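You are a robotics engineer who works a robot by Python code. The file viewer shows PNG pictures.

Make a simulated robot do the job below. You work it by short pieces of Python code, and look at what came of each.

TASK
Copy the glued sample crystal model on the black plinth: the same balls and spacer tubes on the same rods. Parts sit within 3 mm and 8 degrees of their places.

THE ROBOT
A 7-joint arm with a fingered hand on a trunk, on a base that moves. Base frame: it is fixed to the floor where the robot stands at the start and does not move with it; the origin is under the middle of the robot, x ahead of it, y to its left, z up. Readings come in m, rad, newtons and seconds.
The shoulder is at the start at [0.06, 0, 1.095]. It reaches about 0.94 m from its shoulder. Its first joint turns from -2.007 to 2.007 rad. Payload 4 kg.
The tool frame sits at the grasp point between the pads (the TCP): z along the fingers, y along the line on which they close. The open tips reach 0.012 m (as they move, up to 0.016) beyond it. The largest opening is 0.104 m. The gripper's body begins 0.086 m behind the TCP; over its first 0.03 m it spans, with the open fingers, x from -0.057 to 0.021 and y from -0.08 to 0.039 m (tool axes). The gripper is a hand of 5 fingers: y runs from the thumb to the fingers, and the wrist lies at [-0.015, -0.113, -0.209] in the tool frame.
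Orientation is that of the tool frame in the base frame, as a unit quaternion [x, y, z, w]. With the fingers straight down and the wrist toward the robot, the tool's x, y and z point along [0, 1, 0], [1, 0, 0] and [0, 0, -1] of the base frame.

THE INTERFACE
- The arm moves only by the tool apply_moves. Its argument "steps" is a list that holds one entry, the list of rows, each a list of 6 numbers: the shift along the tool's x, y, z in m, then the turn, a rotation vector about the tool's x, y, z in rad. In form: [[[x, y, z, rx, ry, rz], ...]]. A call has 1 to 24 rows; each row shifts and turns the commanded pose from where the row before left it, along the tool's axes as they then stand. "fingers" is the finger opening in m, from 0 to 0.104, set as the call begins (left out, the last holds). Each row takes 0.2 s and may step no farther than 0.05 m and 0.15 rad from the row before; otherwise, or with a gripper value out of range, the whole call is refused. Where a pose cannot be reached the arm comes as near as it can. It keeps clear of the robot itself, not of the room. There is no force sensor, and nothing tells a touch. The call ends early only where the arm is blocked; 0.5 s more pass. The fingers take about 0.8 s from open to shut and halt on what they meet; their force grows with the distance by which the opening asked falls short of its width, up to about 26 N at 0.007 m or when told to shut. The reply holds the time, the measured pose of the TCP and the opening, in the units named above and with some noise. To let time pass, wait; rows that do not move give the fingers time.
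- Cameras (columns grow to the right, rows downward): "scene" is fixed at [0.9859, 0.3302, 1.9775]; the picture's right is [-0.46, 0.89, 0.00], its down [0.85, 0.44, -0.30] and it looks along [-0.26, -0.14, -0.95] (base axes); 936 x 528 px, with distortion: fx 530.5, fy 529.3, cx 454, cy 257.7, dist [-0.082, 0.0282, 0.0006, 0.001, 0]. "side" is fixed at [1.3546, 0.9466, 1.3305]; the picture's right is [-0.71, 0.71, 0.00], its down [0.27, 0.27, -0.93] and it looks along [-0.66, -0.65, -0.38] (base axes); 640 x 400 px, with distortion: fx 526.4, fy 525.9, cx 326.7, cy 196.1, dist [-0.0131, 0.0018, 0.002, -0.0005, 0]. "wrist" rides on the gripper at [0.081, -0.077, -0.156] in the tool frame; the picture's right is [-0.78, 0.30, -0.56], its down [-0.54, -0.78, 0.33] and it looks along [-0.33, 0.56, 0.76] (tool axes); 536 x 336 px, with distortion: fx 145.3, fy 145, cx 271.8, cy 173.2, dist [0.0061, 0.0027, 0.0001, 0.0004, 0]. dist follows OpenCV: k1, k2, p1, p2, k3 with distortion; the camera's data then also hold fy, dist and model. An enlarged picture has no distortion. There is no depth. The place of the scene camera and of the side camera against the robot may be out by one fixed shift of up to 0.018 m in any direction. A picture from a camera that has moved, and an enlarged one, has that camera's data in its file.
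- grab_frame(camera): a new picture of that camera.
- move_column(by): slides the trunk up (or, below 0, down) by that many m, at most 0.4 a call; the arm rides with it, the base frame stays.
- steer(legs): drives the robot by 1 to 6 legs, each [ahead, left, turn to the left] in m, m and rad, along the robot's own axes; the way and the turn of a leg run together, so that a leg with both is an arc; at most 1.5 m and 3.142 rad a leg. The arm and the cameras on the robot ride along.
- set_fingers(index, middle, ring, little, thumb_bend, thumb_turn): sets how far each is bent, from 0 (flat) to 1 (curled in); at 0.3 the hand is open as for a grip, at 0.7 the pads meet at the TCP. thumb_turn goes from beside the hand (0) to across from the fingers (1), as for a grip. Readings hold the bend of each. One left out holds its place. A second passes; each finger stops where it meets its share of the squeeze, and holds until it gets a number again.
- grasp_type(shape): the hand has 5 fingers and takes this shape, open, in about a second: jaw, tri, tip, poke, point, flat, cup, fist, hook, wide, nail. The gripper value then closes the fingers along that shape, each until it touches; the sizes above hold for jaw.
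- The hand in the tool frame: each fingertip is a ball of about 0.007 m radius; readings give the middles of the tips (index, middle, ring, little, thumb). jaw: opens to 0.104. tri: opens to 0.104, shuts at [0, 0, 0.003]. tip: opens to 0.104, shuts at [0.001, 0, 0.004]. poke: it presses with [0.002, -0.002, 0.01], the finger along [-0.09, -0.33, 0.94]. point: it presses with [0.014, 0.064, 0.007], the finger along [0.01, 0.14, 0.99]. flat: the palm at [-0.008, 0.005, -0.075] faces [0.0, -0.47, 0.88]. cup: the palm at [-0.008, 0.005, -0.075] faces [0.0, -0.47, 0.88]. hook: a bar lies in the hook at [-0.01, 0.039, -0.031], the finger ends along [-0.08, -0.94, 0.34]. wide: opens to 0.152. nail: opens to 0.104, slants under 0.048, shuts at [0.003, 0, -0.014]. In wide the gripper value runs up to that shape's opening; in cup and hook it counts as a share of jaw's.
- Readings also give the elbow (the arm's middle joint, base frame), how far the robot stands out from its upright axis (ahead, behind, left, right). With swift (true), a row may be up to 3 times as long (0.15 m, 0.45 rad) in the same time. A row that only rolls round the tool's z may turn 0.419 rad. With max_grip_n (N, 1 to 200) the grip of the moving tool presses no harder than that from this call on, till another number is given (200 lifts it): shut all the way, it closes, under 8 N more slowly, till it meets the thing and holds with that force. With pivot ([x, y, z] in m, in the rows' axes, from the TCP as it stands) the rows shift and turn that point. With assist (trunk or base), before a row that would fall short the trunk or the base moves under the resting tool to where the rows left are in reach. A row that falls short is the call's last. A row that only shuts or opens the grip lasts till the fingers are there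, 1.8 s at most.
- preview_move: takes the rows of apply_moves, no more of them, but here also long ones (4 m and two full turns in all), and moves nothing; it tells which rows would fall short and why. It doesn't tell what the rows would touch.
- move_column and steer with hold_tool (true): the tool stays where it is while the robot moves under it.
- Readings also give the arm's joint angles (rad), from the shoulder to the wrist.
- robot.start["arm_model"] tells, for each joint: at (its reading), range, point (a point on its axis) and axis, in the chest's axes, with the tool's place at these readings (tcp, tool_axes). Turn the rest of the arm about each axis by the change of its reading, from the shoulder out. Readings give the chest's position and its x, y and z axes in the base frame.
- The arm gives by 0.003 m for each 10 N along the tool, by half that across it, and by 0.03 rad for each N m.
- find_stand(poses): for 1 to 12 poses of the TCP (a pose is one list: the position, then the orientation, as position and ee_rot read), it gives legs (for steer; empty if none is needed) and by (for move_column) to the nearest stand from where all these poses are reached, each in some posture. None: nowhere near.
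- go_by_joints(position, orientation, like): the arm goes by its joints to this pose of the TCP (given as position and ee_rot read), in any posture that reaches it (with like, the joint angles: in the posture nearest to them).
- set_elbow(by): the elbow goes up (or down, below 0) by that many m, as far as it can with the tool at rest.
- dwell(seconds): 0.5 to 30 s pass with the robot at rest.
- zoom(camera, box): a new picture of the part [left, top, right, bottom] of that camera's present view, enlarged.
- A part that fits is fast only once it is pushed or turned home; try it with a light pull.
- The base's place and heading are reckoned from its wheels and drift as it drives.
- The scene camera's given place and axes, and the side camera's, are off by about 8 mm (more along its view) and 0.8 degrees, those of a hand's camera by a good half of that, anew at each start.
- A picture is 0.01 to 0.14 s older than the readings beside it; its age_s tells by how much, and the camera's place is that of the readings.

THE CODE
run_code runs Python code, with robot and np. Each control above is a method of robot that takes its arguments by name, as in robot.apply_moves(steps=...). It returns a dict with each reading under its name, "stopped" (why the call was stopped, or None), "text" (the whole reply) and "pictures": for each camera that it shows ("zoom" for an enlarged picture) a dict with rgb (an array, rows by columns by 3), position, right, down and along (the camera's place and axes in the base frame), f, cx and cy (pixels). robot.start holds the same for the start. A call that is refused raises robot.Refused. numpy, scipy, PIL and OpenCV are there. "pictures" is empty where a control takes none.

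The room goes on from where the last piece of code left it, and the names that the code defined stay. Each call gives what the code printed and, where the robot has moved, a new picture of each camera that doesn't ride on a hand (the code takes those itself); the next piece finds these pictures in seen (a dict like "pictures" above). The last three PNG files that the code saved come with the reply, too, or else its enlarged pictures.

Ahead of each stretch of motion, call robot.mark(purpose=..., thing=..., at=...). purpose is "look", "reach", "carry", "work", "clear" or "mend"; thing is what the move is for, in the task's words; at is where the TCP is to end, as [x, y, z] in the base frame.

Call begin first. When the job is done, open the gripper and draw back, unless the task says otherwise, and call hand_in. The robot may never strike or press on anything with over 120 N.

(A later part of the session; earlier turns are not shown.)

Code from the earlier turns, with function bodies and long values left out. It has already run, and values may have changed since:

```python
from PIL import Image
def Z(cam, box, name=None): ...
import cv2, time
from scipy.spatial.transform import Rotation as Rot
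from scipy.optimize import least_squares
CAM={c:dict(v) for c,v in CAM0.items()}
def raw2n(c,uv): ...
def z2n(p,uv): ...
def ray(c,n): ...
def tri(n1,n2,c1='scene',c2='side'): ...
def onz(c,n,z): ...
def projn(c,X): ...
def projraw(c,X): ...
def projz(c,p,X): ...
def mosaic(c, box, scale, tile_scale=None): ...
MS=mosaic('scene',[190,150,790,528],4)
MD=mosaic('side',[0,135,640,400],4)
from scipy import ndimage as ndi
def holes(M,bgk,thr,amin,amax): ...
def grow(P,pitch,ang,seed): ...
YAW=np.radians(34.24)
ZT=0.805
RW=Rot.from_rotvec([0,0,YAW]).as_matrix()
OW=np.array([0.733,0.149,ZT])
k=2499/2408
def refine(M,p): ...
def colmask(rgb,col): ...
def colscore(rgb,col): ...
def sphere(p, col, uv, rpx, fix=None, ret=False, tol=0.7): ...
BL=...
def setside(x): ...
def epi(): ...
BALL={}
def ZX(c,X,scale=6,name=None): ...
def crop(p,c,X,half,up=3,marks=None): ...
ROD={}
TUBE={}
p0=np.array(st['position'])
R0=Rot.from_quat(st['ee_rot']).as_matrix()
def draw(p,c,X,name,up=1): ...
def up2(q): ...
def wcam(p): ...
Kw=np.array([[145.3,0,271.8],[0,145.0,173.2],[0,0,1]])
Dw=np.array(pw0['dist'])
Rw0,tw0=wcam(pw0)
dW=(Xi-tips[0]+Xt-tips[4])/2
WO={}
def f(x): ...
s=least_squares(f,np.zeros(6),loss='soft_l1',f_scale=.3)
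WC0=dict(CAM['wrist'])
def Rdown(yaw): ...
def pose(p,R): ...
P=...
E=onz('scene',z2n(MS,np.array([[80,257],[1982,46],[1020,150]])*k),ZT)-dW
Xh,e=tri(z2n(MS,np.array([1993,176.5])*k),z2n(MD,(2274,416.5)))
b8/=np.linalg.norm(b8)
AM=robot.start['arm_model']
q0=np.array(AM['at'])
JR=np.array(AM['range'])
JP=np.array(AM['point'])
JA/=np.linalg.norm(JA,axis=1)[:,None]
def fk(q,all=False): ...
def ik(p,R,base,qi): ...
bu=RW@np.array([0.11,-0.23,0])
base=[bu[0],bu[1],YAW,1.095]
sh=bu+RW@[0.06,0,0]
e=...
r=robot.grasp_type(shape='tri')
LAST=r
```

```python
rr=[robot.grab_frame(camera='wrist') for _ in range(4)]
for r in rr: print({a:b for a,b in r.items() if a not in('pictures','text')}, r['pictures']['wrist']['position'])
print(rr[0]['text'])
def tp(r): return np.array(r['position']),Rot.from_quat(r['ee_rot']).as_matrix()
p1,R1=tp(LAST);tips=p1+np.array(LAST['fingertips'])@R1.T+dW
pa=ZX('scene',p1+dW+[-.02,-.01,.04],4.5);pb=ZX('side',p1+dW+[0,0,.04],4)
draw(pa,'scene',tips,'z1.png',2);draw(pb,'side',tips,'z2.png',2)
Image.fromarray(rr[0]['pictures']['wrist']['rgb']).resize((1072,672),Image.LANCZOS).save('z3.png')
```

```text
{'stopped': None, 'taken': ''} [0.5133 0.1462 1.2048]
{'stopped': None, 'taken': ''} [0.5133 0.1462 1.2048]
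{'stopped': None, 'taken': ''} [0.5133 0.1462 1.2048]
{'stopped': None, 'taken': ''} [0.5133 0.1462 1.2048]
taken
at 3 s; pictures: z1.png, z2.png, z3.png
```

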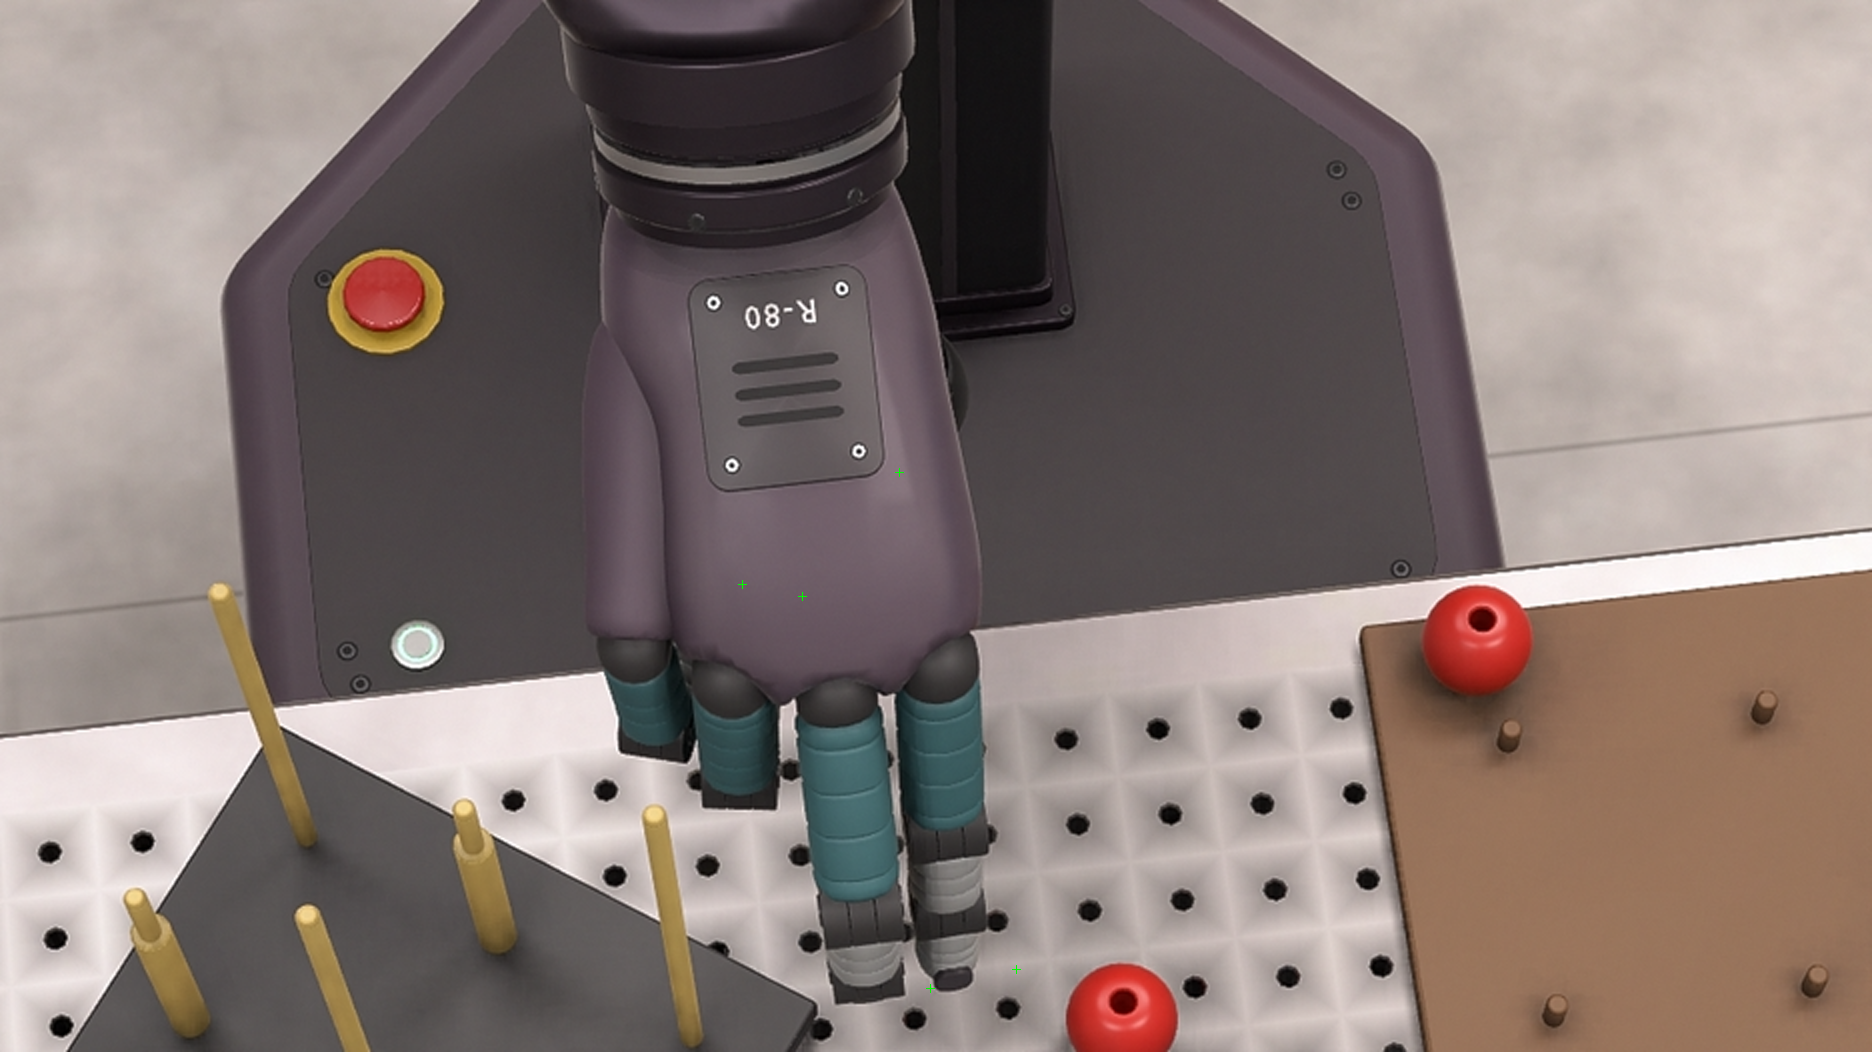

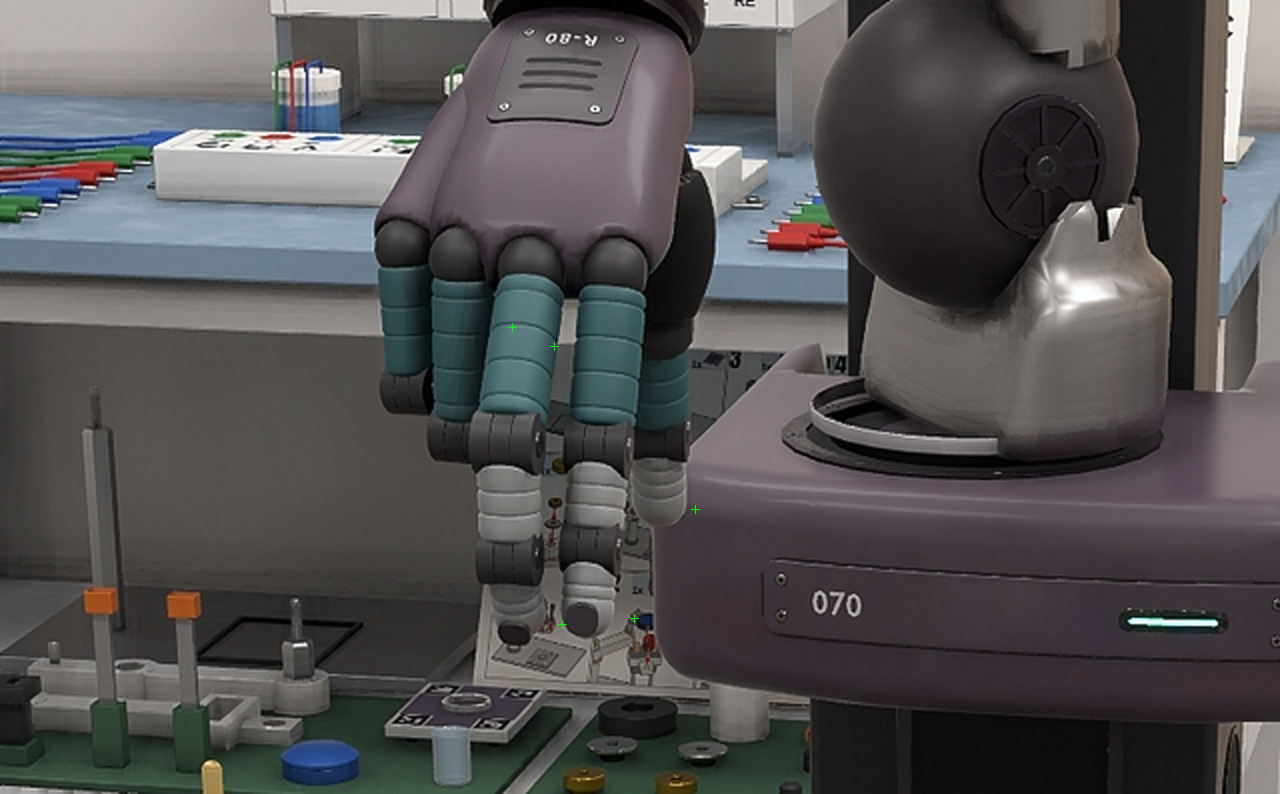

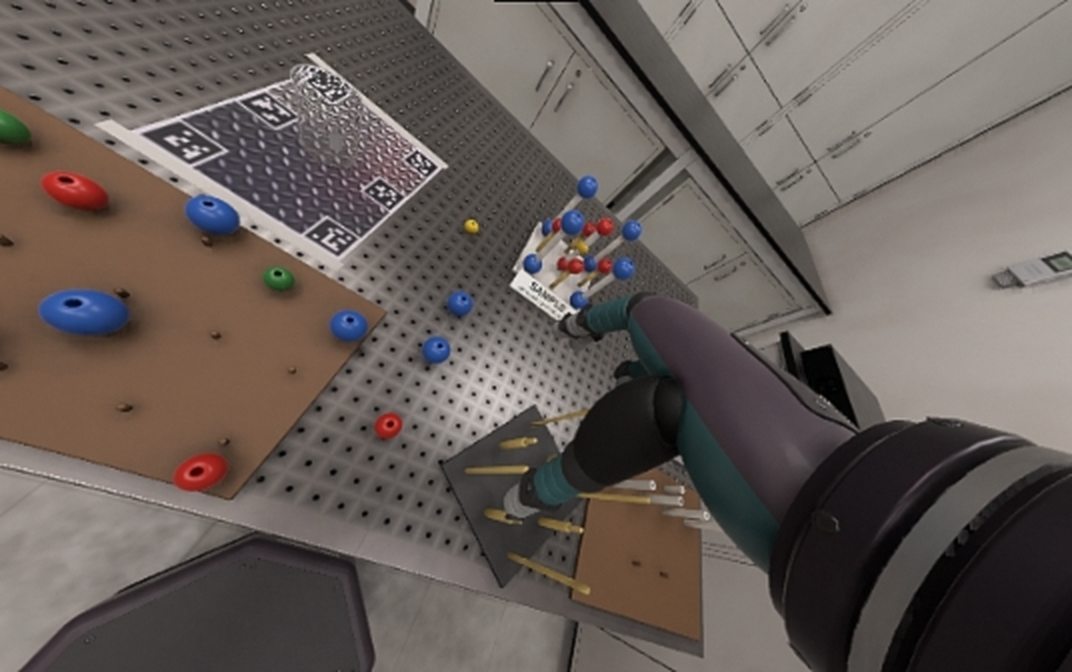

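```python
STATIC=set(['G1','G2','sB1','sB2','sB3','sB4','sRc'])|set(list(BALL)[:15])
RB={'blue':.01839,'red':.01443,'yellow':.01154,'green':.01293}
def wristpose(Rg,tg,nmax=10,verbose=False,names=None):
    CAM['wrist']=dict(R=Rg,t=tg,K=Kw,dist=Dw);obs={};cand=[]
    for nm in (names or STATIC):
        Y=(BALL[nm]-tg)@Rg
        if Y[2]<0.05: continue
        u,v=projraw('wrist',BALL[nm])[0]
        if 12<u<524 and 12<v<324 and not(u>315 and v>150) and abs(Y[0]/Y[2])<2: cand.append((np.linalg.norm(Y),nm))
    for _,nm in sorted(cand)[:nmax]:
        X=BALL[nm];col=BL[nm][0];p=ZX('wrist',X,4.5);uv=projz('wrist',p,X)[0]
        m=ndi.binary_fill_holes(colmask(p['rgb'],col)>(0.2 if col!='green' else .15));lab,n=ndi.label(m)
        if n==0: continue
        cs=np.array(ndi.center_of_mass(m,lab,range(1,n+1)))[:,::-1];ar=ndi.sum(m,lab,range(1,n+1))
        d=np.linalg.norm(X-tg);nn=projn('wrist',X)[0];rp=RB[col]/d*p['f']*(1+nn@nn)**.75
        j=np.argmin(np.linalg.norm(cs-uv,axis=1)+1e4*(ar<rp*rp))
        s=sphere2(p,col,z2n(p,cs[j])[0],np.arcsin(RB[col]/d))
        if s and s['k']>70 and abs(np.sin(s['al'])*d/RB[col]-1)<.06: obs[nm]=s
    def f(x):
        R=Rot.from_rotvec(x[:3]).as_matrix()@Rg;t=tg+x[3:6];o=[]
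        for nm,s in obs.items():
            Y=(BALL[nm]-t)@R;w=np.r_[s['n'],1];o.append((Y/np.linalg.norm(Y)-w/np.linalg.norm(w))*1000)
        return np.concatenate(o)
    s=least_squares(f,np.zeros(6),loss='soft_l1',f_scale=.3)
    R=Rot.from_rotvec(s.x[:3]).as_matrix()@Rg;t=tg+s.x[3:6];CAM['wrist'].update(R=R,t=t)
    if verbose: print(dict(zip(obs,np.linalg.norm(s.fun.reshape(-1,3),axis=1).round(2).tolist())))
    return R,t,obs
def sphere2(p,col,n0,al0,fix=False,tol=0.7,lo=0.6,hi=1.4,free=0.15):
    # as sphere(), but searching along true cone directions (good for the wide camera)
    S=colscore(p['rgb'],col);Cm=colmask(p['rgb'],col);H,W=S.shape
    w0=np.r_[n0,1.];w0/=np.linalg.norm(w0);e1=np.cross([0,1,0],w0);e1/=np.linalg.norm(e1);e2=np.cross(w0,e1)
    fe=p['f']*(1+n0@n0)**.75
    aa=np.arange(lo*al0-3/fe,hi*al0+4/fe,.25/fe);E=[]
    for a in np.linspace(0,2*np.pi,180,endpoint=False):
        D=np.cos(aa)[:,None]*w0+np.sin(aa)[:,None]*(np.cos(a)*e1+np.sin(a)*e2)
        xs=D[:,0]/D[:,2]*p['f']+p['cx'];ys=D[:,1]/D[:,2]*p['f']+p['cy']
        v=ndi.map_coordinates(S,[ys,xs],order=1,mode='nearest');c=ndi.map_coordinates(Cm,[ys,xs],order=1,mode='nearest')
        g=-ndi.gaussian_filter1d(v,3,order=1);ins=np.roll(c,12);out=np.roll(c,-16);g[:12]=0;g[-16:]=0
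        g=g*(ins>0.16)*(out<0.6*ins);j=np.argmax(g)
        if g[j]>0.9 and 2<xs[j]<W-3 and 2<ys[j]<H-3: E.append((xs[j],ys[j]))
    E=np.array(E)
    if len(E)<15: return None
    n=z2n(p,E);D=np.c_[n,np.ones(len(n))];D/=np.linalg.norm(D,axis=1)[:,None]
    rng=np.random.default_rng(0);idx=np.array([rng.choice(len(D),3,replace=False) for _ in range(800)])
    A=D[idx];A=A[np.abs(np.linalg.det(A))>1e-14];w=np.linalg.solve(A,np.ones((len(A),3,1)))[...,0];nw=np.linalg.norm(w,axis=1)
    al=np.arccos(np.clip(1/nw,-1,1));ok=np.abs(al/al0-1)<(0.04 if fix else free)
    if not ok.any(): return None
    w=w[ok]/nw[ok,None];al=al[ok];e=(np.arccos(np.clip(w@D.T,-1,1))-al[:,None])*fe;j=np.argmax(np.exp(-(e/tol)**2).sum(1))
    def f(x):
        w=np.r_[x[:2],1];w/=np.linalg.norm(w)
        return (np.arccos(np.clip(D@w,-1,1))-(al0 if fix else x[2]))*fe
    x=np.r_[w[j,:2]/w[j,2],al[j]]
    for _ in range(3):
        m=np.abs(f(x))<2*tol
        if m.sum()<8: return None
        x=least_squares(lambda x:f(x)[m],x,loss='soft_l1',f_scale=tol/2,x_scale=1e-4).x
    return dict(n=x[:2],al=al0 if fix else x[2],k=int(m.sum()),rms=f(x)[m].std(),E=E[m])
Rw1,tw1=wcam(rr[0]['pictures']['wrist'])
Rc,tc,obs=wristpose(Rw1,tw1+dW+[.005,-.012,0],14,True)
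print(np.degrees(Rot.from_matrix(Rc@Rw1.T).as_rotvec()),tc-tw1)
# the start: tool in W from the fingertips
print('start',np.degrees(Rot.from_matrix(WC0['R']@Rw0.T).as_rotvec()),WC0['t']-tw0)
Xi1,e1=tri(z2n(pa,up2((951,962))),z2n(pb,up2((590,610))));print(Xi1,e1,Xi1-(tips[0]-dW))
for a,b in [((713,302),(529,32)),((841,288),(620,38)),((731,465),(504,106)),((858,451),(595,109))]:
    X,e=tri(z2n(pa,up2(a)),z2n(pb,up2(b)));print(X,e)
```

```text
{'R1': 0.04, 'R0': 0.11, 'B3': 0.26, 'B1': 0.23, 'B4': 0.2, 'G1': 0.14, 'B2': 0.09, 'B5': 0.24, 'sB2': 0.06, 'R4': 0.16, 'sB1': 0.24, 'sRc': 0.13, 'Y': 0.38, 'sB4': 0.48}
[ 0.0996 -0.2077 -1.4841] [0.0007 0.0079 0.0068]
start [-0.4266 -0.3527 -0.5014] [-0.003   0.0171  0.0068]
[0.6685 0.1682 1.0596] 0.001198857839755927 [0.0029 0.002  0.012 ]
[0.6168 0.0913 1.1904] 0.00010116963631949408
[0.6027 0.1109 1.1894] 6.930042933917839e-05
[0.6384 0.1059 1.1751] 5.038996219899936e-05
[0.6248 0.1258 1.1751] 7.417139896322521e-05
at 3 s; pictures: 087_zoom.png, 088_zoom.png, 089_zoom.png
```

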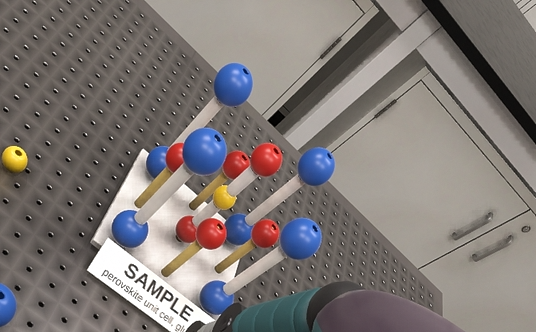

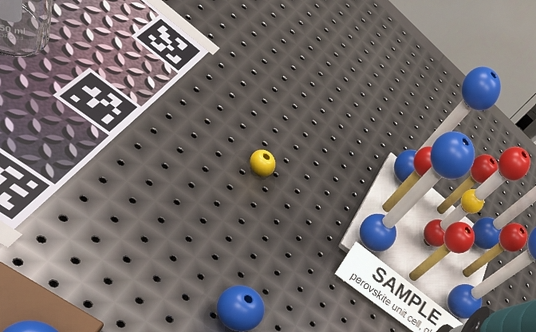

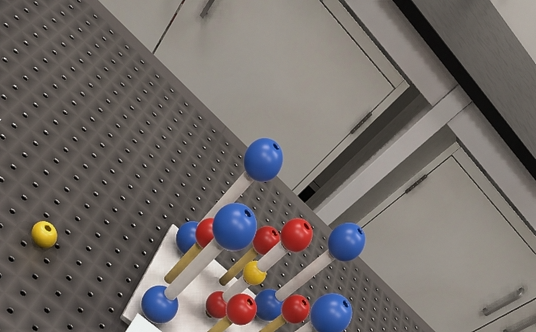

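```python
def Rz(d): return Rot.from_rotvec([0,0,np.radians(d)]).as_matrix()
CAL=dict(yaw=-1.3,s=1.0,t=None)
CAL['t']=Xi1-Rz(CAL['yaw'])@(p1+R1@np.array(LAST['fingertips'][0]))
def b2w(p,R=None):
    q=CAL['s']*Rz(CAL['yaw'])@p+CAL['t'];return q if R is None else (q,Rz(CAL['yaw'])@R)
def w2b(p,R=None):
    q=Rz(CAL['yaw']).T@(np.array(p)-CAL['t'])/CAL['s'];return q if R is None else (q,Rz(CAL['yaw']).T@R)
pW,RWt=b2w(p1,R1)
for nm,a,b in [('iM',(940,672),(615,263)),('iP',(950,838),(597,447)),('iD',(950,918),(590,548)),('mM',(838,705),(528,262)),('mP',(860,920),(505,440)),('mD',(868,985),(510,560)),('rM',(728,690),(457,255)),('rP',(740,793),(455,440)),('lM',(636,655),(402,247)),('lP',(655,745),(405,393))]:
    X,e=tri(z2n(pa,up2(a)),z2n(pb,up2(b)));print(nm,(X-pW)@RWt,round(e,4))
print('cam in tool',(tc-pW)@RWt, 'start',(WC0['t']-(p0+dW))@R0)
HE_t=(tc-pW)@RWt;HE_R=RWt.T@Rc
# thumb from the first pair: plane x=0 of the tool, side view
d=ray('side',z2n(dict(f=1,cx=0,cy=0),[0,0]))
print(pb['f'],pb['cx'],pb['cy'])
```

```text
iM [ 0.0107  0.0297 -0.0799] 0.0008
iP [ 0.01    0.0469 -0.037 ] 0.0003
iD [ 0.0093  0.0544 -0.0129] 0.0003
mM [-0.0101  0.0347 -0.0804] 0.0001
mP [-0.0095  0.064  -0.0417] 0.0007
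mD [-0.0086  0.0666 -0.0118] 0.0011
rM [-0.0306  0.029  -0.0803] 0.0005
rP [-0.0314  0.0309 -0.0334] 0.0011
lM [-0.0477  0.0196 -0.08  ] 0.0001
lP [-0.0471  0.0227 -0.0431] 0.0007
cam in tool [ 0.0838 -0.0782 -0.1495] start [ 0.0855 -0.0775 -0.1493]
2077.5 441.3 571.1
at 3 s; pictures: none, as the robot has not moved
```

```python
from scipy.interpolate import BSpline
from scipy.spatial.transform import Slerp
UP=np.array([0,0,1.])
def seg(a,b,r,r2=None,st=.004):
    a=np.array(a,float);b=np.array(b,float);n=max(2,int(np.linalg.norm(b-a)/st)+1)
    return np.c_[np.linspace(a,b,n),np.linspace(r,r if r2 is None else r2,n)]
def hand(w):
    u=np.clip(w/.102,0,1);L=lambda c,o:np.array(c)*(1-u)+np.array(o)*u
    zt=.003+.02*u*(1-u);yt=w/2+.0072
    ch=[([(.0107,.03,-.08),L((.01,.027,-.034),(.01,.047,-.037)),L((.009,.016,-.011),(.009,.054,-.013)),(.009,yt,zt)],[.011,.011,.0095,.0073]),
        ([(-.01,.035,-.08),L((-.0095,.04,-.033),(-.0095,.064,-.042)),L((-.009,.023,-.010),(-.009,.067,-.012)),(-.009,yt,zt)],[.011,.011,.0095,.0073]),
        ([(-.031,.029,-.08),(-.031,.031,-.033),(-.028,.003,-.033),(-.025,-.007,-.052)],[.011,.011,.009,.007]),
        ([(-.048,.02,-.08),(-.047,.023,-.043),(-.042,0,-.04),(-.037,-.009,-.056)],[.01,.01,.009,.007]),
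        ([(.003,-.04,-.1),L((.002,-.036,-.05),(.002,-.048,-.05)),L((0,-.022,-.018),(0,-.056,-.02)),(0,-yt,zt)],[.015,.013,.011,.008])]
    S=[seg(P[i],P[i+1],r[i],r[i+1]) for P,r in ch for i in range(3)]
    for m in [(.008,.025,-.085),(-.01,.028,-.085),(-.03,.024,-.085),(-.045,.016,-.085)]: S.append(seg(m,(m[0]*.6-.005,-.055,-.135),.014,.02,.008))
    S.append(seg((-.015,-.07,-.152),(-.015,-.113,-.209),.04,.05,.01));S.append(np.array([[.088,-.083,-.16,.028]]));S.append(seg((.088,-.083,-.16),(0,-.09,-.18),.008))
    return np.vstack(S)
BEAK=tri(z2n(MS,np.array([1727,753])*k),z2n(MD,(1812,578)))[0];print('beaker rim',BEAK)
PLACED={nm:[] for nm in ROD};FREE=set(list(BALL)[:17])|set(TUBE)
ZP=ZT+.008
def obstacles(skip=()):
    O={}
    for nm,X in ROD.items():
        o=[seg([*X[:2],ZT],X,.003)]
        if nm[0]=='e': o.append(seg([*X[:2],ZT],[*X[:2],ZT+.069],.005))
        for kind,z0,z1,r in PLACED[nm]: o.append(seg([*X[:2],z0],[*X[:2],z1],r))
        O[nm]=np.vstack(o)
    for nm in FREE:
        if nm in BALL: O[nm]=np.array([[*BALL[nm],RB[BL[nm][0]]]])
        else: O[nm]=seg([*TUBE[nm][:2],ZT],TUBE[nm]-[0,0,.003],.0065)
    O['sample']=np.vstack([seg([*BALL[n][:2],ZT],BALL[n],.0185) for n in('sB1','sB2','sB3','sB4','sRc')])
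    O['beaker']=seg([*BEAK[:2],ZT],BEAK-[0,0,.02],.048)
    return {a:b for a,b in O.items() if a not in skip}
def clearance(poses,w,skip=(),held=None,top=3):
    Hm=hand(w)
    if held is not None: Hm=np.vstack([Hm,held])
    O=obstacles(skip);res={}
    for p,R in poses:
        Q=p+Hm[:,:3]@R.T
        for nm,o in O.items():
            if np.linalg.norm(o[:,:3]-p,axis=1).min()>.33: continue
            d=(np.linalg.norm(Q[:,None]-o[None,:,:3],axis=2)-Hm[:,3:]-o[:,3]).min();res[nm]=min(res.get(nm,9),d)
        res['table']=min(res.get('table',9),(Q[:,2]-Hm[:,3]).min()-ZT)
    return [(a,round(float(b)*1e3,1)) for a,b in sorted(res.items(),key=lambda x:x[1])[:top]]
def curve(ctrl,Ra,Rb,rot=(0.1,0.9),vmax=.21,wmax=.62,acc=.35,vend=0.02,vstart=0.02,Rmid=None):
    # smooth B-spline through the control polygon, eased; gives poses (W) each 0.2 s
    C=np.array(ctrl,float);kk=min(3,len(C)-1);kn=np.r_[np.zeros(kk),np.linspace(0,1,len(C)-kk+1),np.ones(kk)]
    P=BSpline(kn,C,kk)(np.linspace(0,1,600));s=np.r_[0,np.cumsum(np.linalg.norm(np.diff(P,axis=0),axis=1))];Lt=max(s[-1],1e-9)
    ss=np.linspace(0,Lt,400);P=np.array([np.interp(ss,s,P[:,i]) for i in range(3)]).T
    u=np.clip((ss/Lt-rot[0])/(rot[1]-rot[0]),0,1);u=.5*u+.5*(3*u*u-2*u**3)
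    sl=Slerp([0,1],Rot.from_matrix([Ra,Rb])) if Rmid is None else Slerp([0,.5,1],Rot.from_matrix([Ra,Rmid,Rb]))
    RR=sl(u);da=(RR[1:]*RR[:-1].inv()).magnitude();ds=Lt/399
    v=np.minimum(vmax,wmax*ds/np.maximum(da,1e-12));sm=(ss[1:]+ss[:-1])/2
    v=np.minimum(v,np.minimum(np.sqrt(vstart**2+2*acc*sm),np.sqrt(vend**2+2*acc*(Lt-sm))))
    t=np.r_[0,np.cumsum(ds/v)];n=max(1,int(np.ceil(t[-1]/.2)));ti=np.linspace(0,t[-1],n+1)[1:]
    return [(np.array([np.interp(x,t,P[:,i]) for i in range(3)]),sl(float(np.clip(np.interp(x,t,u),0,1))).as_matrix()) for x in ti]
CMD=[p1.copy(),R1.copy()]
def rows(poses):
    p,R=CMD;out=[]
    for q,Q in poses:
        q,Q=w2b(q,Q);out.append([round(float(v),6) for v in np.r_[R.T@(q-p),Rot.from_matrix(R.T@Q).as_rotvec()]]);p,R=q,Q
    return out,p,R
def cur(): return b2w(*CMD)
LOG=[]
def go(poses,fingers=None,quiet=False,**kw):
    global LAST
    for i in range(0,len(poses),24):
        rw,p,R=rows(poses[i:i+24]);a=dict(steps=[rw],**kw)
        if fingers is not None and i==0: a['fingers']=fingers
        r=robot.apply_moves(**a);LAST=r;CMD[0],CMD[1]=p,R;pm,Rm=tp(r);LOG.append((p,R,r['position'],r['ee_rot'],r['joint angles']))
        if not quiet: print('t',r['time'],'n',len(rw),'err mm',((pm-p)*1e3).round(1),'deg',np.degrees(Rot.from_matrix(Rm@R.T).as_rotvec()).round(2),'w',r['width'],'q',r['joint angles'])
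        if r['stopped'] or np.linalg.norm(pm-p)>.006: print(r['text']);raise RuntimeError('stopped or short')
    return r
def preview(poses):
    r=robot.preview_move(steps=[rows(poses)[0][:24]]);print(r['text'])
def mark(purpose,thing,pW): robot.mark(purpose=purpose,thing=thing,at=[round(float(v),4) for v in w2b(pW)])
RP=Rdown(-36)
p,R=cur();G=BALL['B1']+[0,0,.008];hov=G+[0,0,.04]
path=curve([p,p*.3+hov*.7+[0,0,.06],hov+[0,0,.05],hov],R,RP,rot=(0,.9))
print(len(path),clearance(path,.1),clearance([(G,RP)],.054,skip=['B1']));preview(path)
```

```text
beaker rim [0.6811 0.5695 0.8914]
13 [('B3', 33.0), ('B1', 46.2), ('table', 54.7)] [('table', 10.1), ('B3', 37.1), ('B2', 48.9)]
every row is in reach
fingertips at the last pose, as now bent (base frame): [[0.722, 0.204, 0.857], [0.712, 0.189, 0.856], [0.649, 0.213, 0.912], [0.64, 0.205, 0.916], [0.62, 0.263, 0.858]]
at 3 s; pictures: scene, side
```

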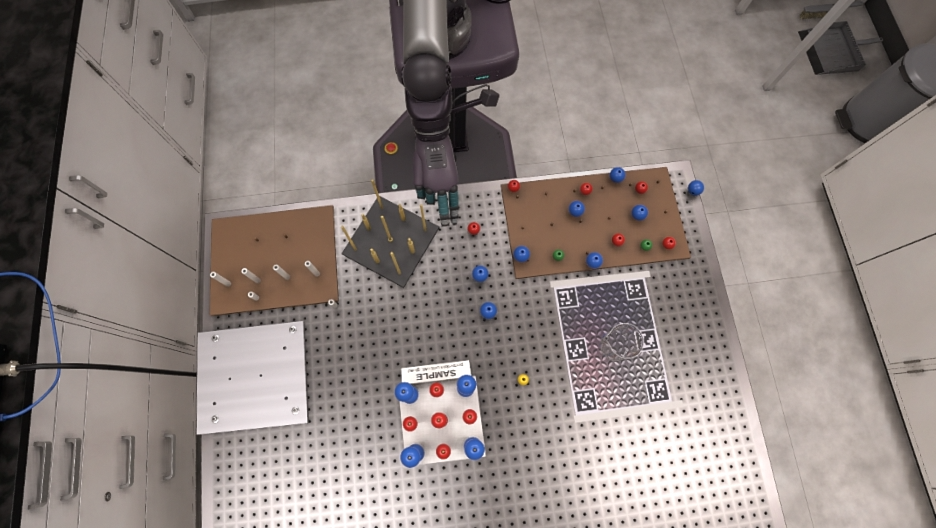

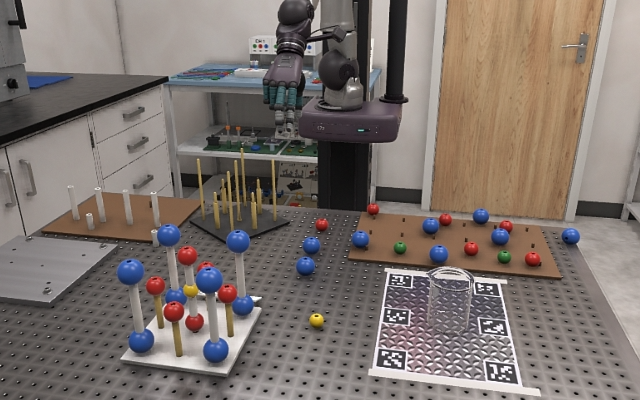

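```python
mark('reach','blue ball',G)
r=go(path,fingers=0.054);print(r['text'])
def wguess():
    p,R=b2w(*tp(LAST));return R@HE_R,p+R@HE_t
WP=[]
def wlog(verbose=False):
    Rc,tc,obs=wristpose(*wguess(),10,verbose);WP.append((tp(LAST),(CMD[0].copy(),CMD[1].copy()),Rc,tc,len(obs)));return Rc,tc
Rg,tg=wguess();Rc,tc=wlog(True);print('cam vs guess',(tc-tg)*1e3,np.degrees(Rot.from_matrix(Rc@Rg.T).as_rotvec()))
pW,RWt=b2w(*tp(LAST));tips=pW+np.array(LAST['fingertips'])@RWt.T
pa=ZX('scene',pW,6);pb=ZX('side',pW,5)
draw(pa,'scene',tips,'z1.png',2);draw(pb,'side',tips,'z2.png',2)
pc=ZX('wrist',pW+[0,0,-.02],3);draw(pc,'wrist',tips,'z3.png',2)
```

```text
t 6.6 n 13 err mm [ 2.2 -0.4  0.6] deg [-0.05  0.1   0.24] w 0.054 q [-0.141, 0.817, 0.182, 1.627, -1.026, 0.956, 2.211]
time: 6.6
position: [0.6707, 0.231, 0.8596]
ee_rot: [0.885, 0.466, -0.001, 0.0]
width: 0.054
shape: tri
bend: [0.49, 0.49, 0.95, 0.96, 0.49, 1.0]
fingertips: [[0.0085, 0.0337, 0.0043], [-0.0075, 0.0348, 0.0042], [-0.0251, -0.0072, -0.0561], [-0.0367, -0.0083, -0.0621], [0.0012, -0.035, 0.0032]]
joint angles: [-0.141, 0.817, 0.182, 1.627, -1.026, 0.956, 2.211]
elbow: [0.4488, 0.0814, 1.3342]
joints allow a turn about the tool's z of: [2.094, -6.283]
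trunk travel left (down, up): [-0.675, 0.315]
robot x, y, heading: [0.2178, -0.1286, 0.613]
stands out: [0.615, 0.276, 0.276, 0.276]
chest position: [0.2164, -0.1254, 1.0938]
chest axes: [[0.8168, 0.5769, -0.0018], [-0.5769, 0.8168, -0.0009], [0.0009, 0.0018, 1.0]]
{'B3': 0.06, 'B2': 0.18, 'B1': 0.14, 'R0': 0.09, 'Y': 0.07}
cam vs guess [-2.6184 -4.4516  2.4625] [ 0.0674 -0.0891  0.0322]
at 7 s; pictures: scene, side, z1.png, z2.png, z3.png
```

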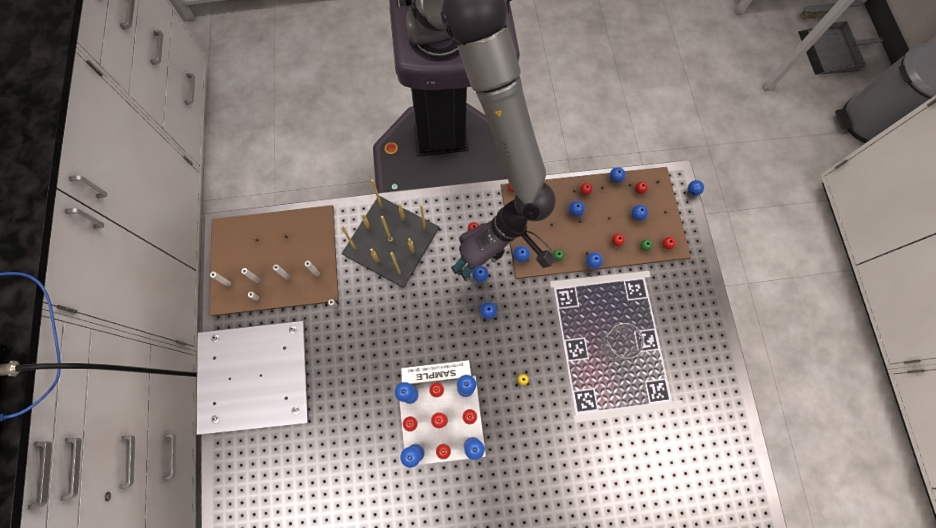

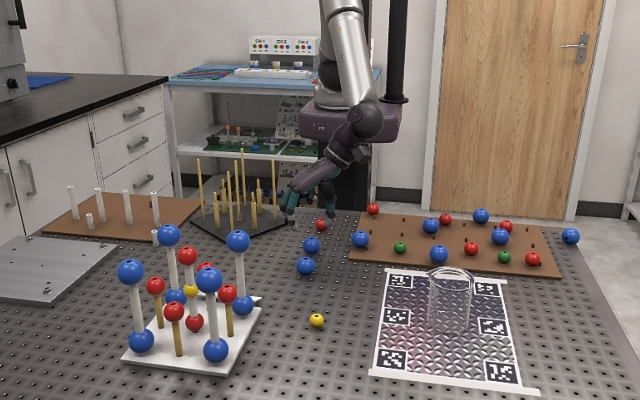

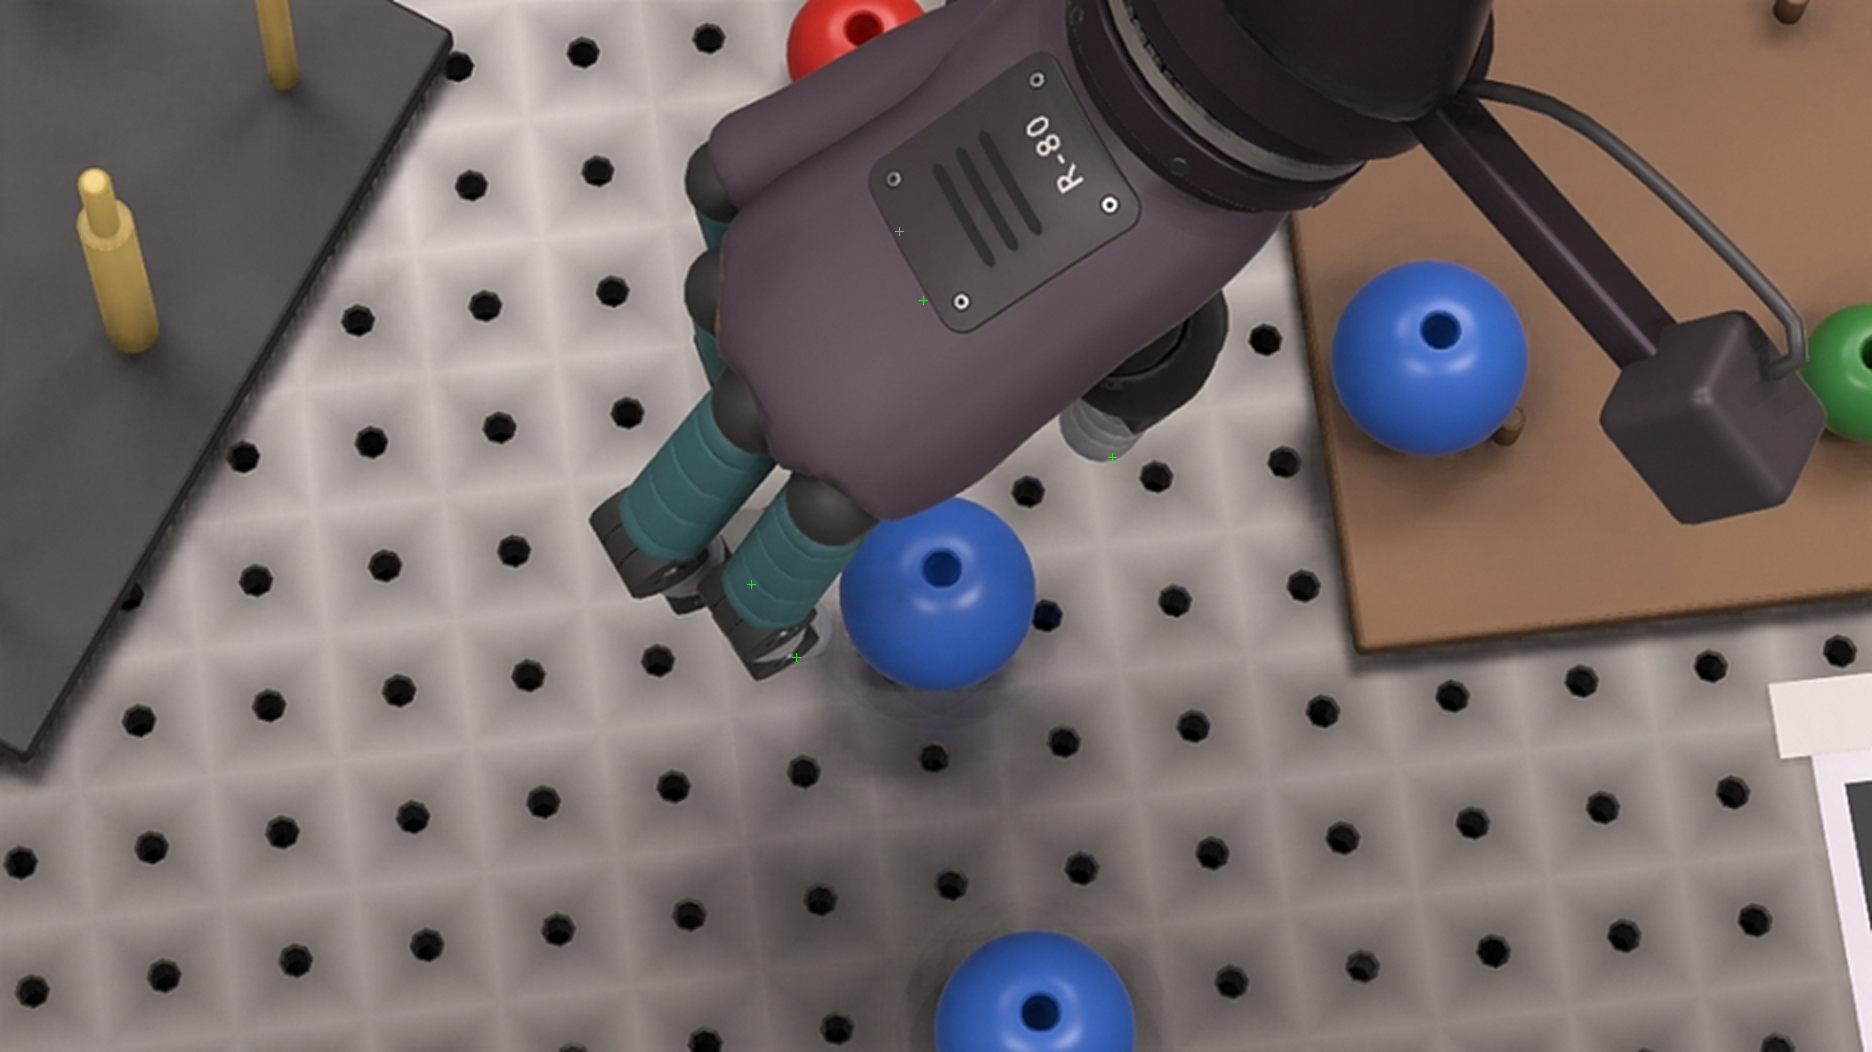

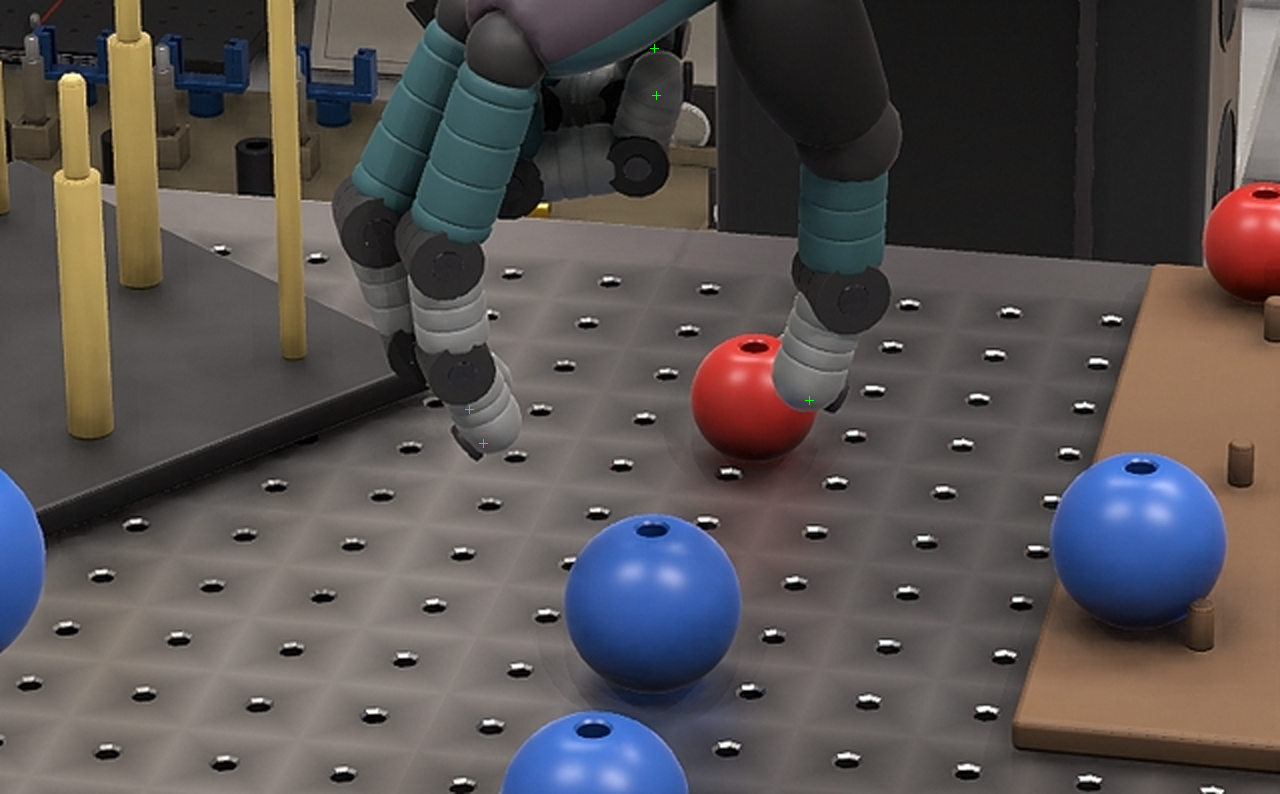

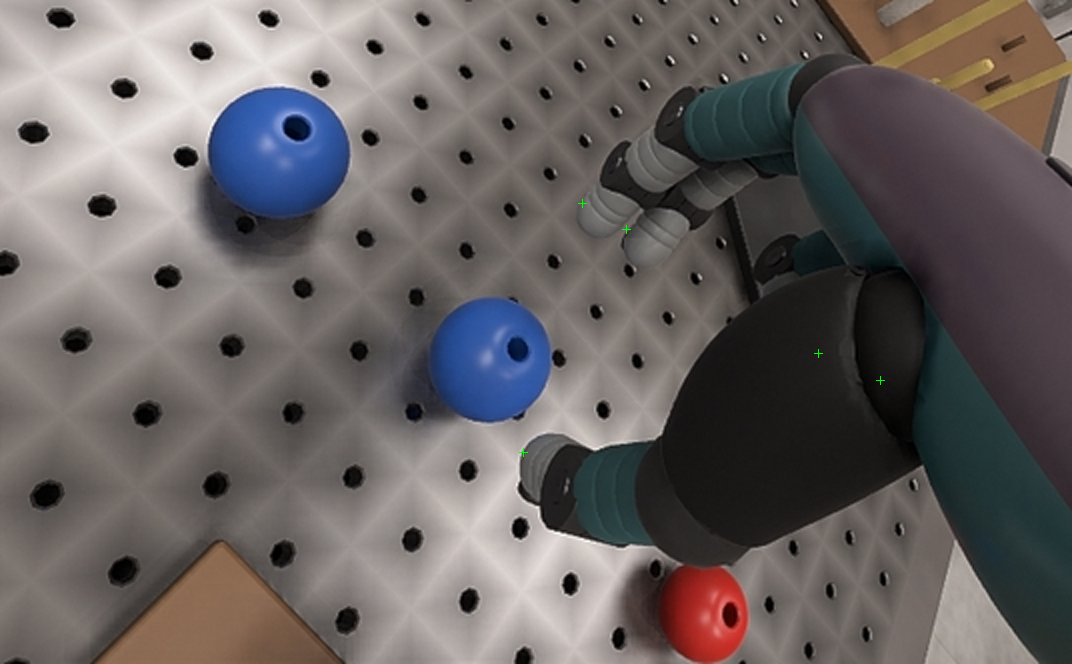

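```python
def trin(obs):
    A=np.zeros((3,3));b=np.zeros(3);L=[]
    for c,n in obs:
        d=ray(c,n)[0];M=np.eye(3)-np.outer(d,d);A+=M;b+=M@CAM[c]['t'];L.append((M,CAM[c]['t']))
    X=np.linalg.solve(A,b);return X,np.array([np.linalg.norm(M@(X-t)) for M,t in L])*1e3
ims=[]
for c,sc in(('side',6),('wrist',6),('scene',6)):
    row=[]
    for j in (0,1,4):
        X=tips[j]+[-.002,-.004,.0035]
        p=ZX(c,X,sc);row.append(crop(p,c,X,40,5,X))
    ims.append(np.hstack(row))
Image.fromarray(np.vstack(ims)).save('z1.png')
Xi,e=trin([('side',z2n(pb,up2((493,424)))),('wrist',z2n(pc,up2((601,213))))]);print(Xi,e,(Xi-tips[0])*1e3)
Xt,e=trin([('side',z2n(pb,up2((807,378)))),('wrist',z2n(pc,up2((547,460)))),('scene',z2n(pa,up2((1099,424))))]);print(Xt,e,(Xt-tips[4])*1e3)
print(np.linalg.norm(Xi-Xt),np.linalg.norm(tips[0]-tips[4]))
```

```text
[0.703  0.2174 0.8699] [0.8976 0.8976] [-4.3015 -2.5983  2.6139]
[0.6438 0.2498 0.8709] [0.3189 0.5344 0.4251] [-3.478  -4.5114  2.4055]
0.06744099053465022 0.06909551360254874
at 7 s; pictures: z1.png
```

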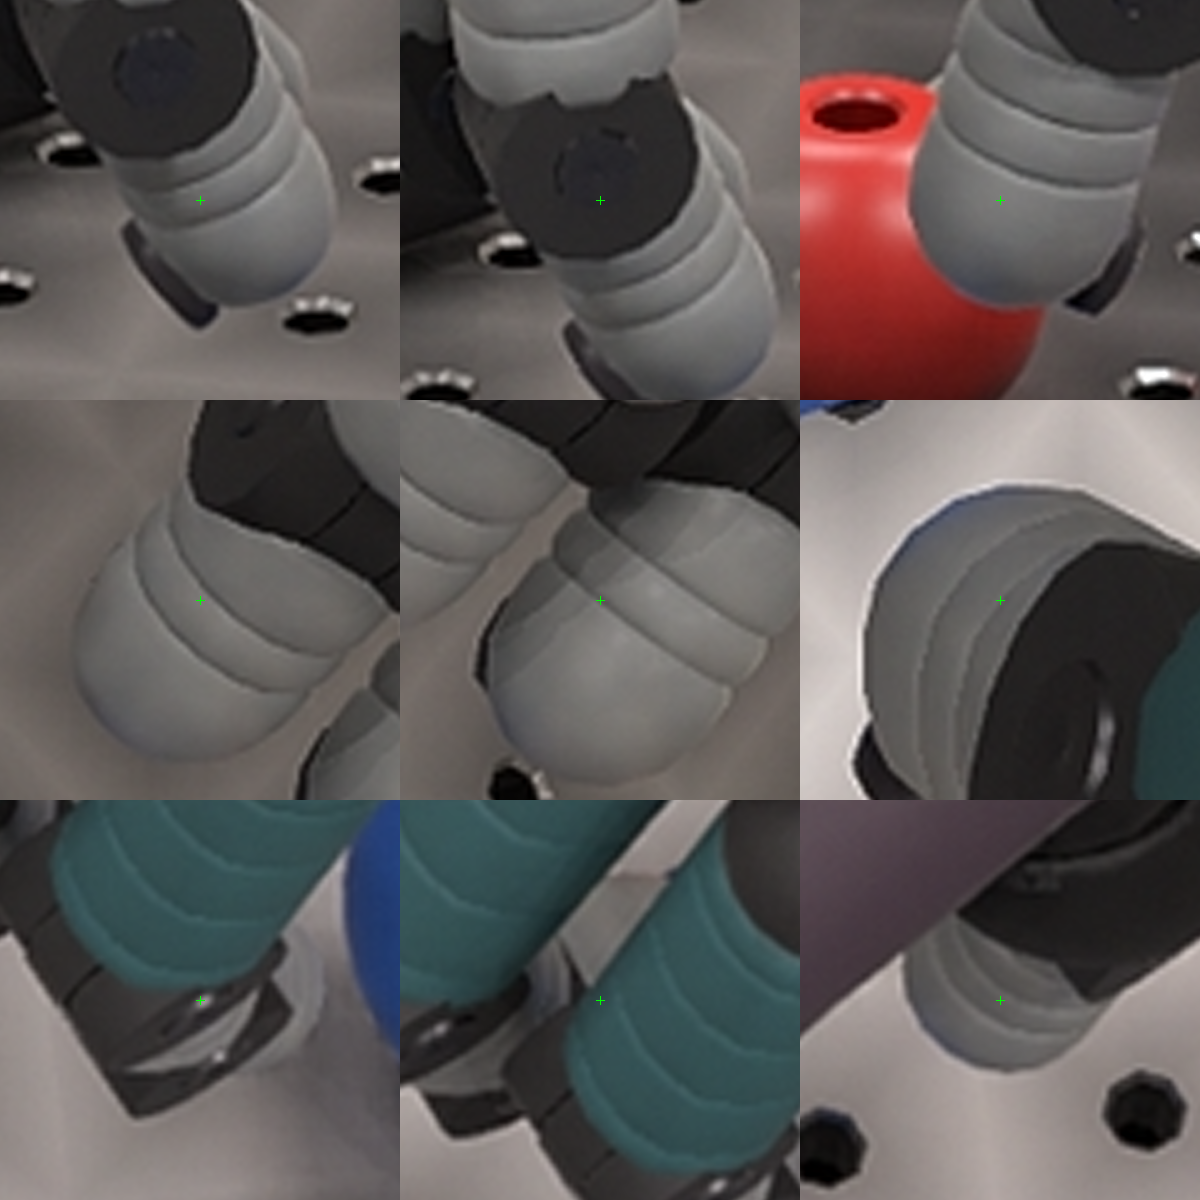

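```python
def cropn(c,X,q,half=40,up=5,sc=6):
    p=ZX(c,X,sc);return projn(c,X)[0]+(np.array(q)-half*up)/up/p['f']
o=np.array([-.002,-.004,.0035])
Xi,e=trin([(c,cropn(c,tips[0]+o,q)) for c,q in(('side',(241,211)),('wrist',(191,244)),('scene',(246,192)))]);print(Xi,e,(Xi-tips[0])*1e3)
Xt,e=trin([(c,cropn(c,tips[4]+o,q)) for c,q in(('side',(218,199)),('wrist',(224,244)),('scene',(205,170)))]);print(Xt,e,(Xt-tips[4])*1e3)
print(np.linalg.norm(Xi-Xt))
d=(Xi-tips[0]+Xt-tips[4])/2;pT=pW+d
print('TCP in W',pT,'tips in tool',(Xi-pT)@RWt,(Xt-pT)@RWt)
HE_t=(tc-pT)@RWt;HE_R=RWt.T@Rc;print(HE_t)
# earlier tool positions from the wrist camera
pA=tw1*0+0
print('ball rel',(BALL['B1']-pT)@RWt)
Image.fromarray(np.zeros((8,8,3),np.uint8)).save('z1.png')
```

```text
[0.7031 0.218  0.8703] [0.4569 0.8271 0.6613] [-4.2217 -2.0264  3.0439]
[0.643  0.2494 0.8712] [0.2822 0.3857 0.1487] [-4.3489 -4.8542  2.7456]
0.06784756367034513
TCP in W [0.6707 0.2294 0.8745] tips in tool [0.0097 0.0329 0.0041] [ 0.     -0.0342  0.0034]
[ 0.0839 -0.0763 -0.1491]
ball rel [ 0.0045 -0.0005  0.0515]
at 7 s; pictures: z1.png
```

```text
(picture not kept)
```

```python
SC=1.016
S_=lambda X:OW+(np.array(X)-OW)*SC
for c in CAM: CAM[c]['t']=S_(CAM[c]['t'])
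for D in (BALL,ROD,TUBE):
    for nm in D: D[nm]=S_(D[nm])
BEAK=S_(BEAK);RB={a:b*SC for a,b in RB.items()};HE_t=HE_t*SC;pT=S_(pT);tc=S_(tc)
WP=[(a,b,R,S_(t),n) for a,b,R,t,n in WP]
tc1=S_(tw1+[0.0007,0.0079,0.0068]);Rc1=Rot.from_rotvec(np.radians([0.0996,-0.2077,-1.4841])).as_matrix()@Rw1
def tool_from_cam(Rc,tc):
    R=Rc@HE_R.T;return tc-R@HE_t,R
pa1,Ra1=tool_from_cam(Rc1,tc1);pm,Rm=tp(LAST)
print('after steer',pa1-Rz(-1.3)@p1,' hover',pT-Rz(-1.3)@pm,' hover cmd',pT-Rz(-1.3)@CMD[0])
print(np.degrees(Rot.from_matrix(Ra1@R1.T).as_rotvec()),HE_t)
print(RB,{a:b.round(4).tolist() for a,b in ROD.items()})
```

```text
after steer [-0.0039  0.0153  0.0167]  hover [-0.006   0.015   0.0161]  hover cmd [-0.0038  0.0145  0.0167]
[-0.1066 -0.0336 -1.3321] [ 0.0853 -0.0775 -0.1514]
{'blue': 0.01868424, 'red': 0.014660880000000001, 'yellow': 0.01172464, 'green': 0.01313688} {'cW': [0.6312, -0.0492, 0.9657], 'cS': [0.7517, -0.0517, 0.9659], 'cN': [0.6341, 0.071, 0.9656], 'cE': [0.7541, 0.0686, 0.9659], 'C': [0.6929, 0.0098, 0.9619], 'eSW': [0.6916, -0.0502, 0.9015], 'eNW': [0.6333, 0.0114, 0.9019], 'eSE': [0.7526, 0.0085, 0.901], 'eNE': [0.6942, 0.07, 0.9014]}
at 7 s; pictures: none, as the robot has not moved
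```

```python
CAL['yaw']=-1.3;CAL['s']=1.0;CAL['t']=pT-Rz(-1.3)@CMD[0]
GO={'blue':np.array([.0007,.0007,.004])}
G=BALL['B1']-RP@GO['blue'];p,R=cur()
mark('reach','blue ball',G)
go(curve([p,G+[0,0,.035],G+[0,0,.02],G],R,RP,vmax=.08,acc=.15,vend=.01))
Rg,tg=wguess();Rc,tc=wlog(True);pT,RT_=tool_from_cam(Rc,tc)
print('tool vs cmd',(pT-cur()[0])*1e3,'vs read',(pT-b2w(tp(LAST)[0]))*1e3,'ball in tool',(BALL['B1']-pT)@RT_*1e3)
def views(X,name='z1.png',half=(110,110,160),cams=('scene','side','wrist'),marks=None):
    ims=[]
    for c,h in zip(cams,half):
        p=ZX(c,X,6 if c!='wrist' else 5);ims.append(cv2.resize(crop(p,c,X,h,3,marks),(600,600),interpolation=cv2.INTER_AREA))
    Image.fromarray(np.hstack(ims)).save(name)
views(BALL['B1'],half=(130,130,160))
```

```text
t 8.0 n 5 err mm [ 0.1 -1.4  0.8] deg [-0.   -0.    0.24] w 0.054 q [-0.164, 0.927, 0.161, 1.597, -1.079, 0.908, 2.295]
Traceback (most recent call last):
  File "code19", line 8, in wlog
    Rc,tc,obs=wristpose(*wguess(),10,verbose);WP.append((tp(LAST),(CMD[0].copy(),CMD[1].copy()),Rc,tc,len(obs)));return Rc,tc
              ~~~~~~~~~^^^^^^^^^^^^^^^^^^^^^^
  File "code16", line 12, in wristpose
    X=BALL[nm];col=BL[nm][0];p=ZX('wrist',X,4.5);uv=projz('wrist',p,X)[0]
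                               ~~^^^^^^^^^^^^^^^
  File "code9", line 6, in ZX
    return Z(c,[l,t,int(l+2*w),int(t+2*h)],name)
  File "code1", line 11, in Z
    r = robot.zoom(camera=cam, box=box)
Refused: 352 is not a number from 0 to 336
at 8 s; pictures: scene, side
```

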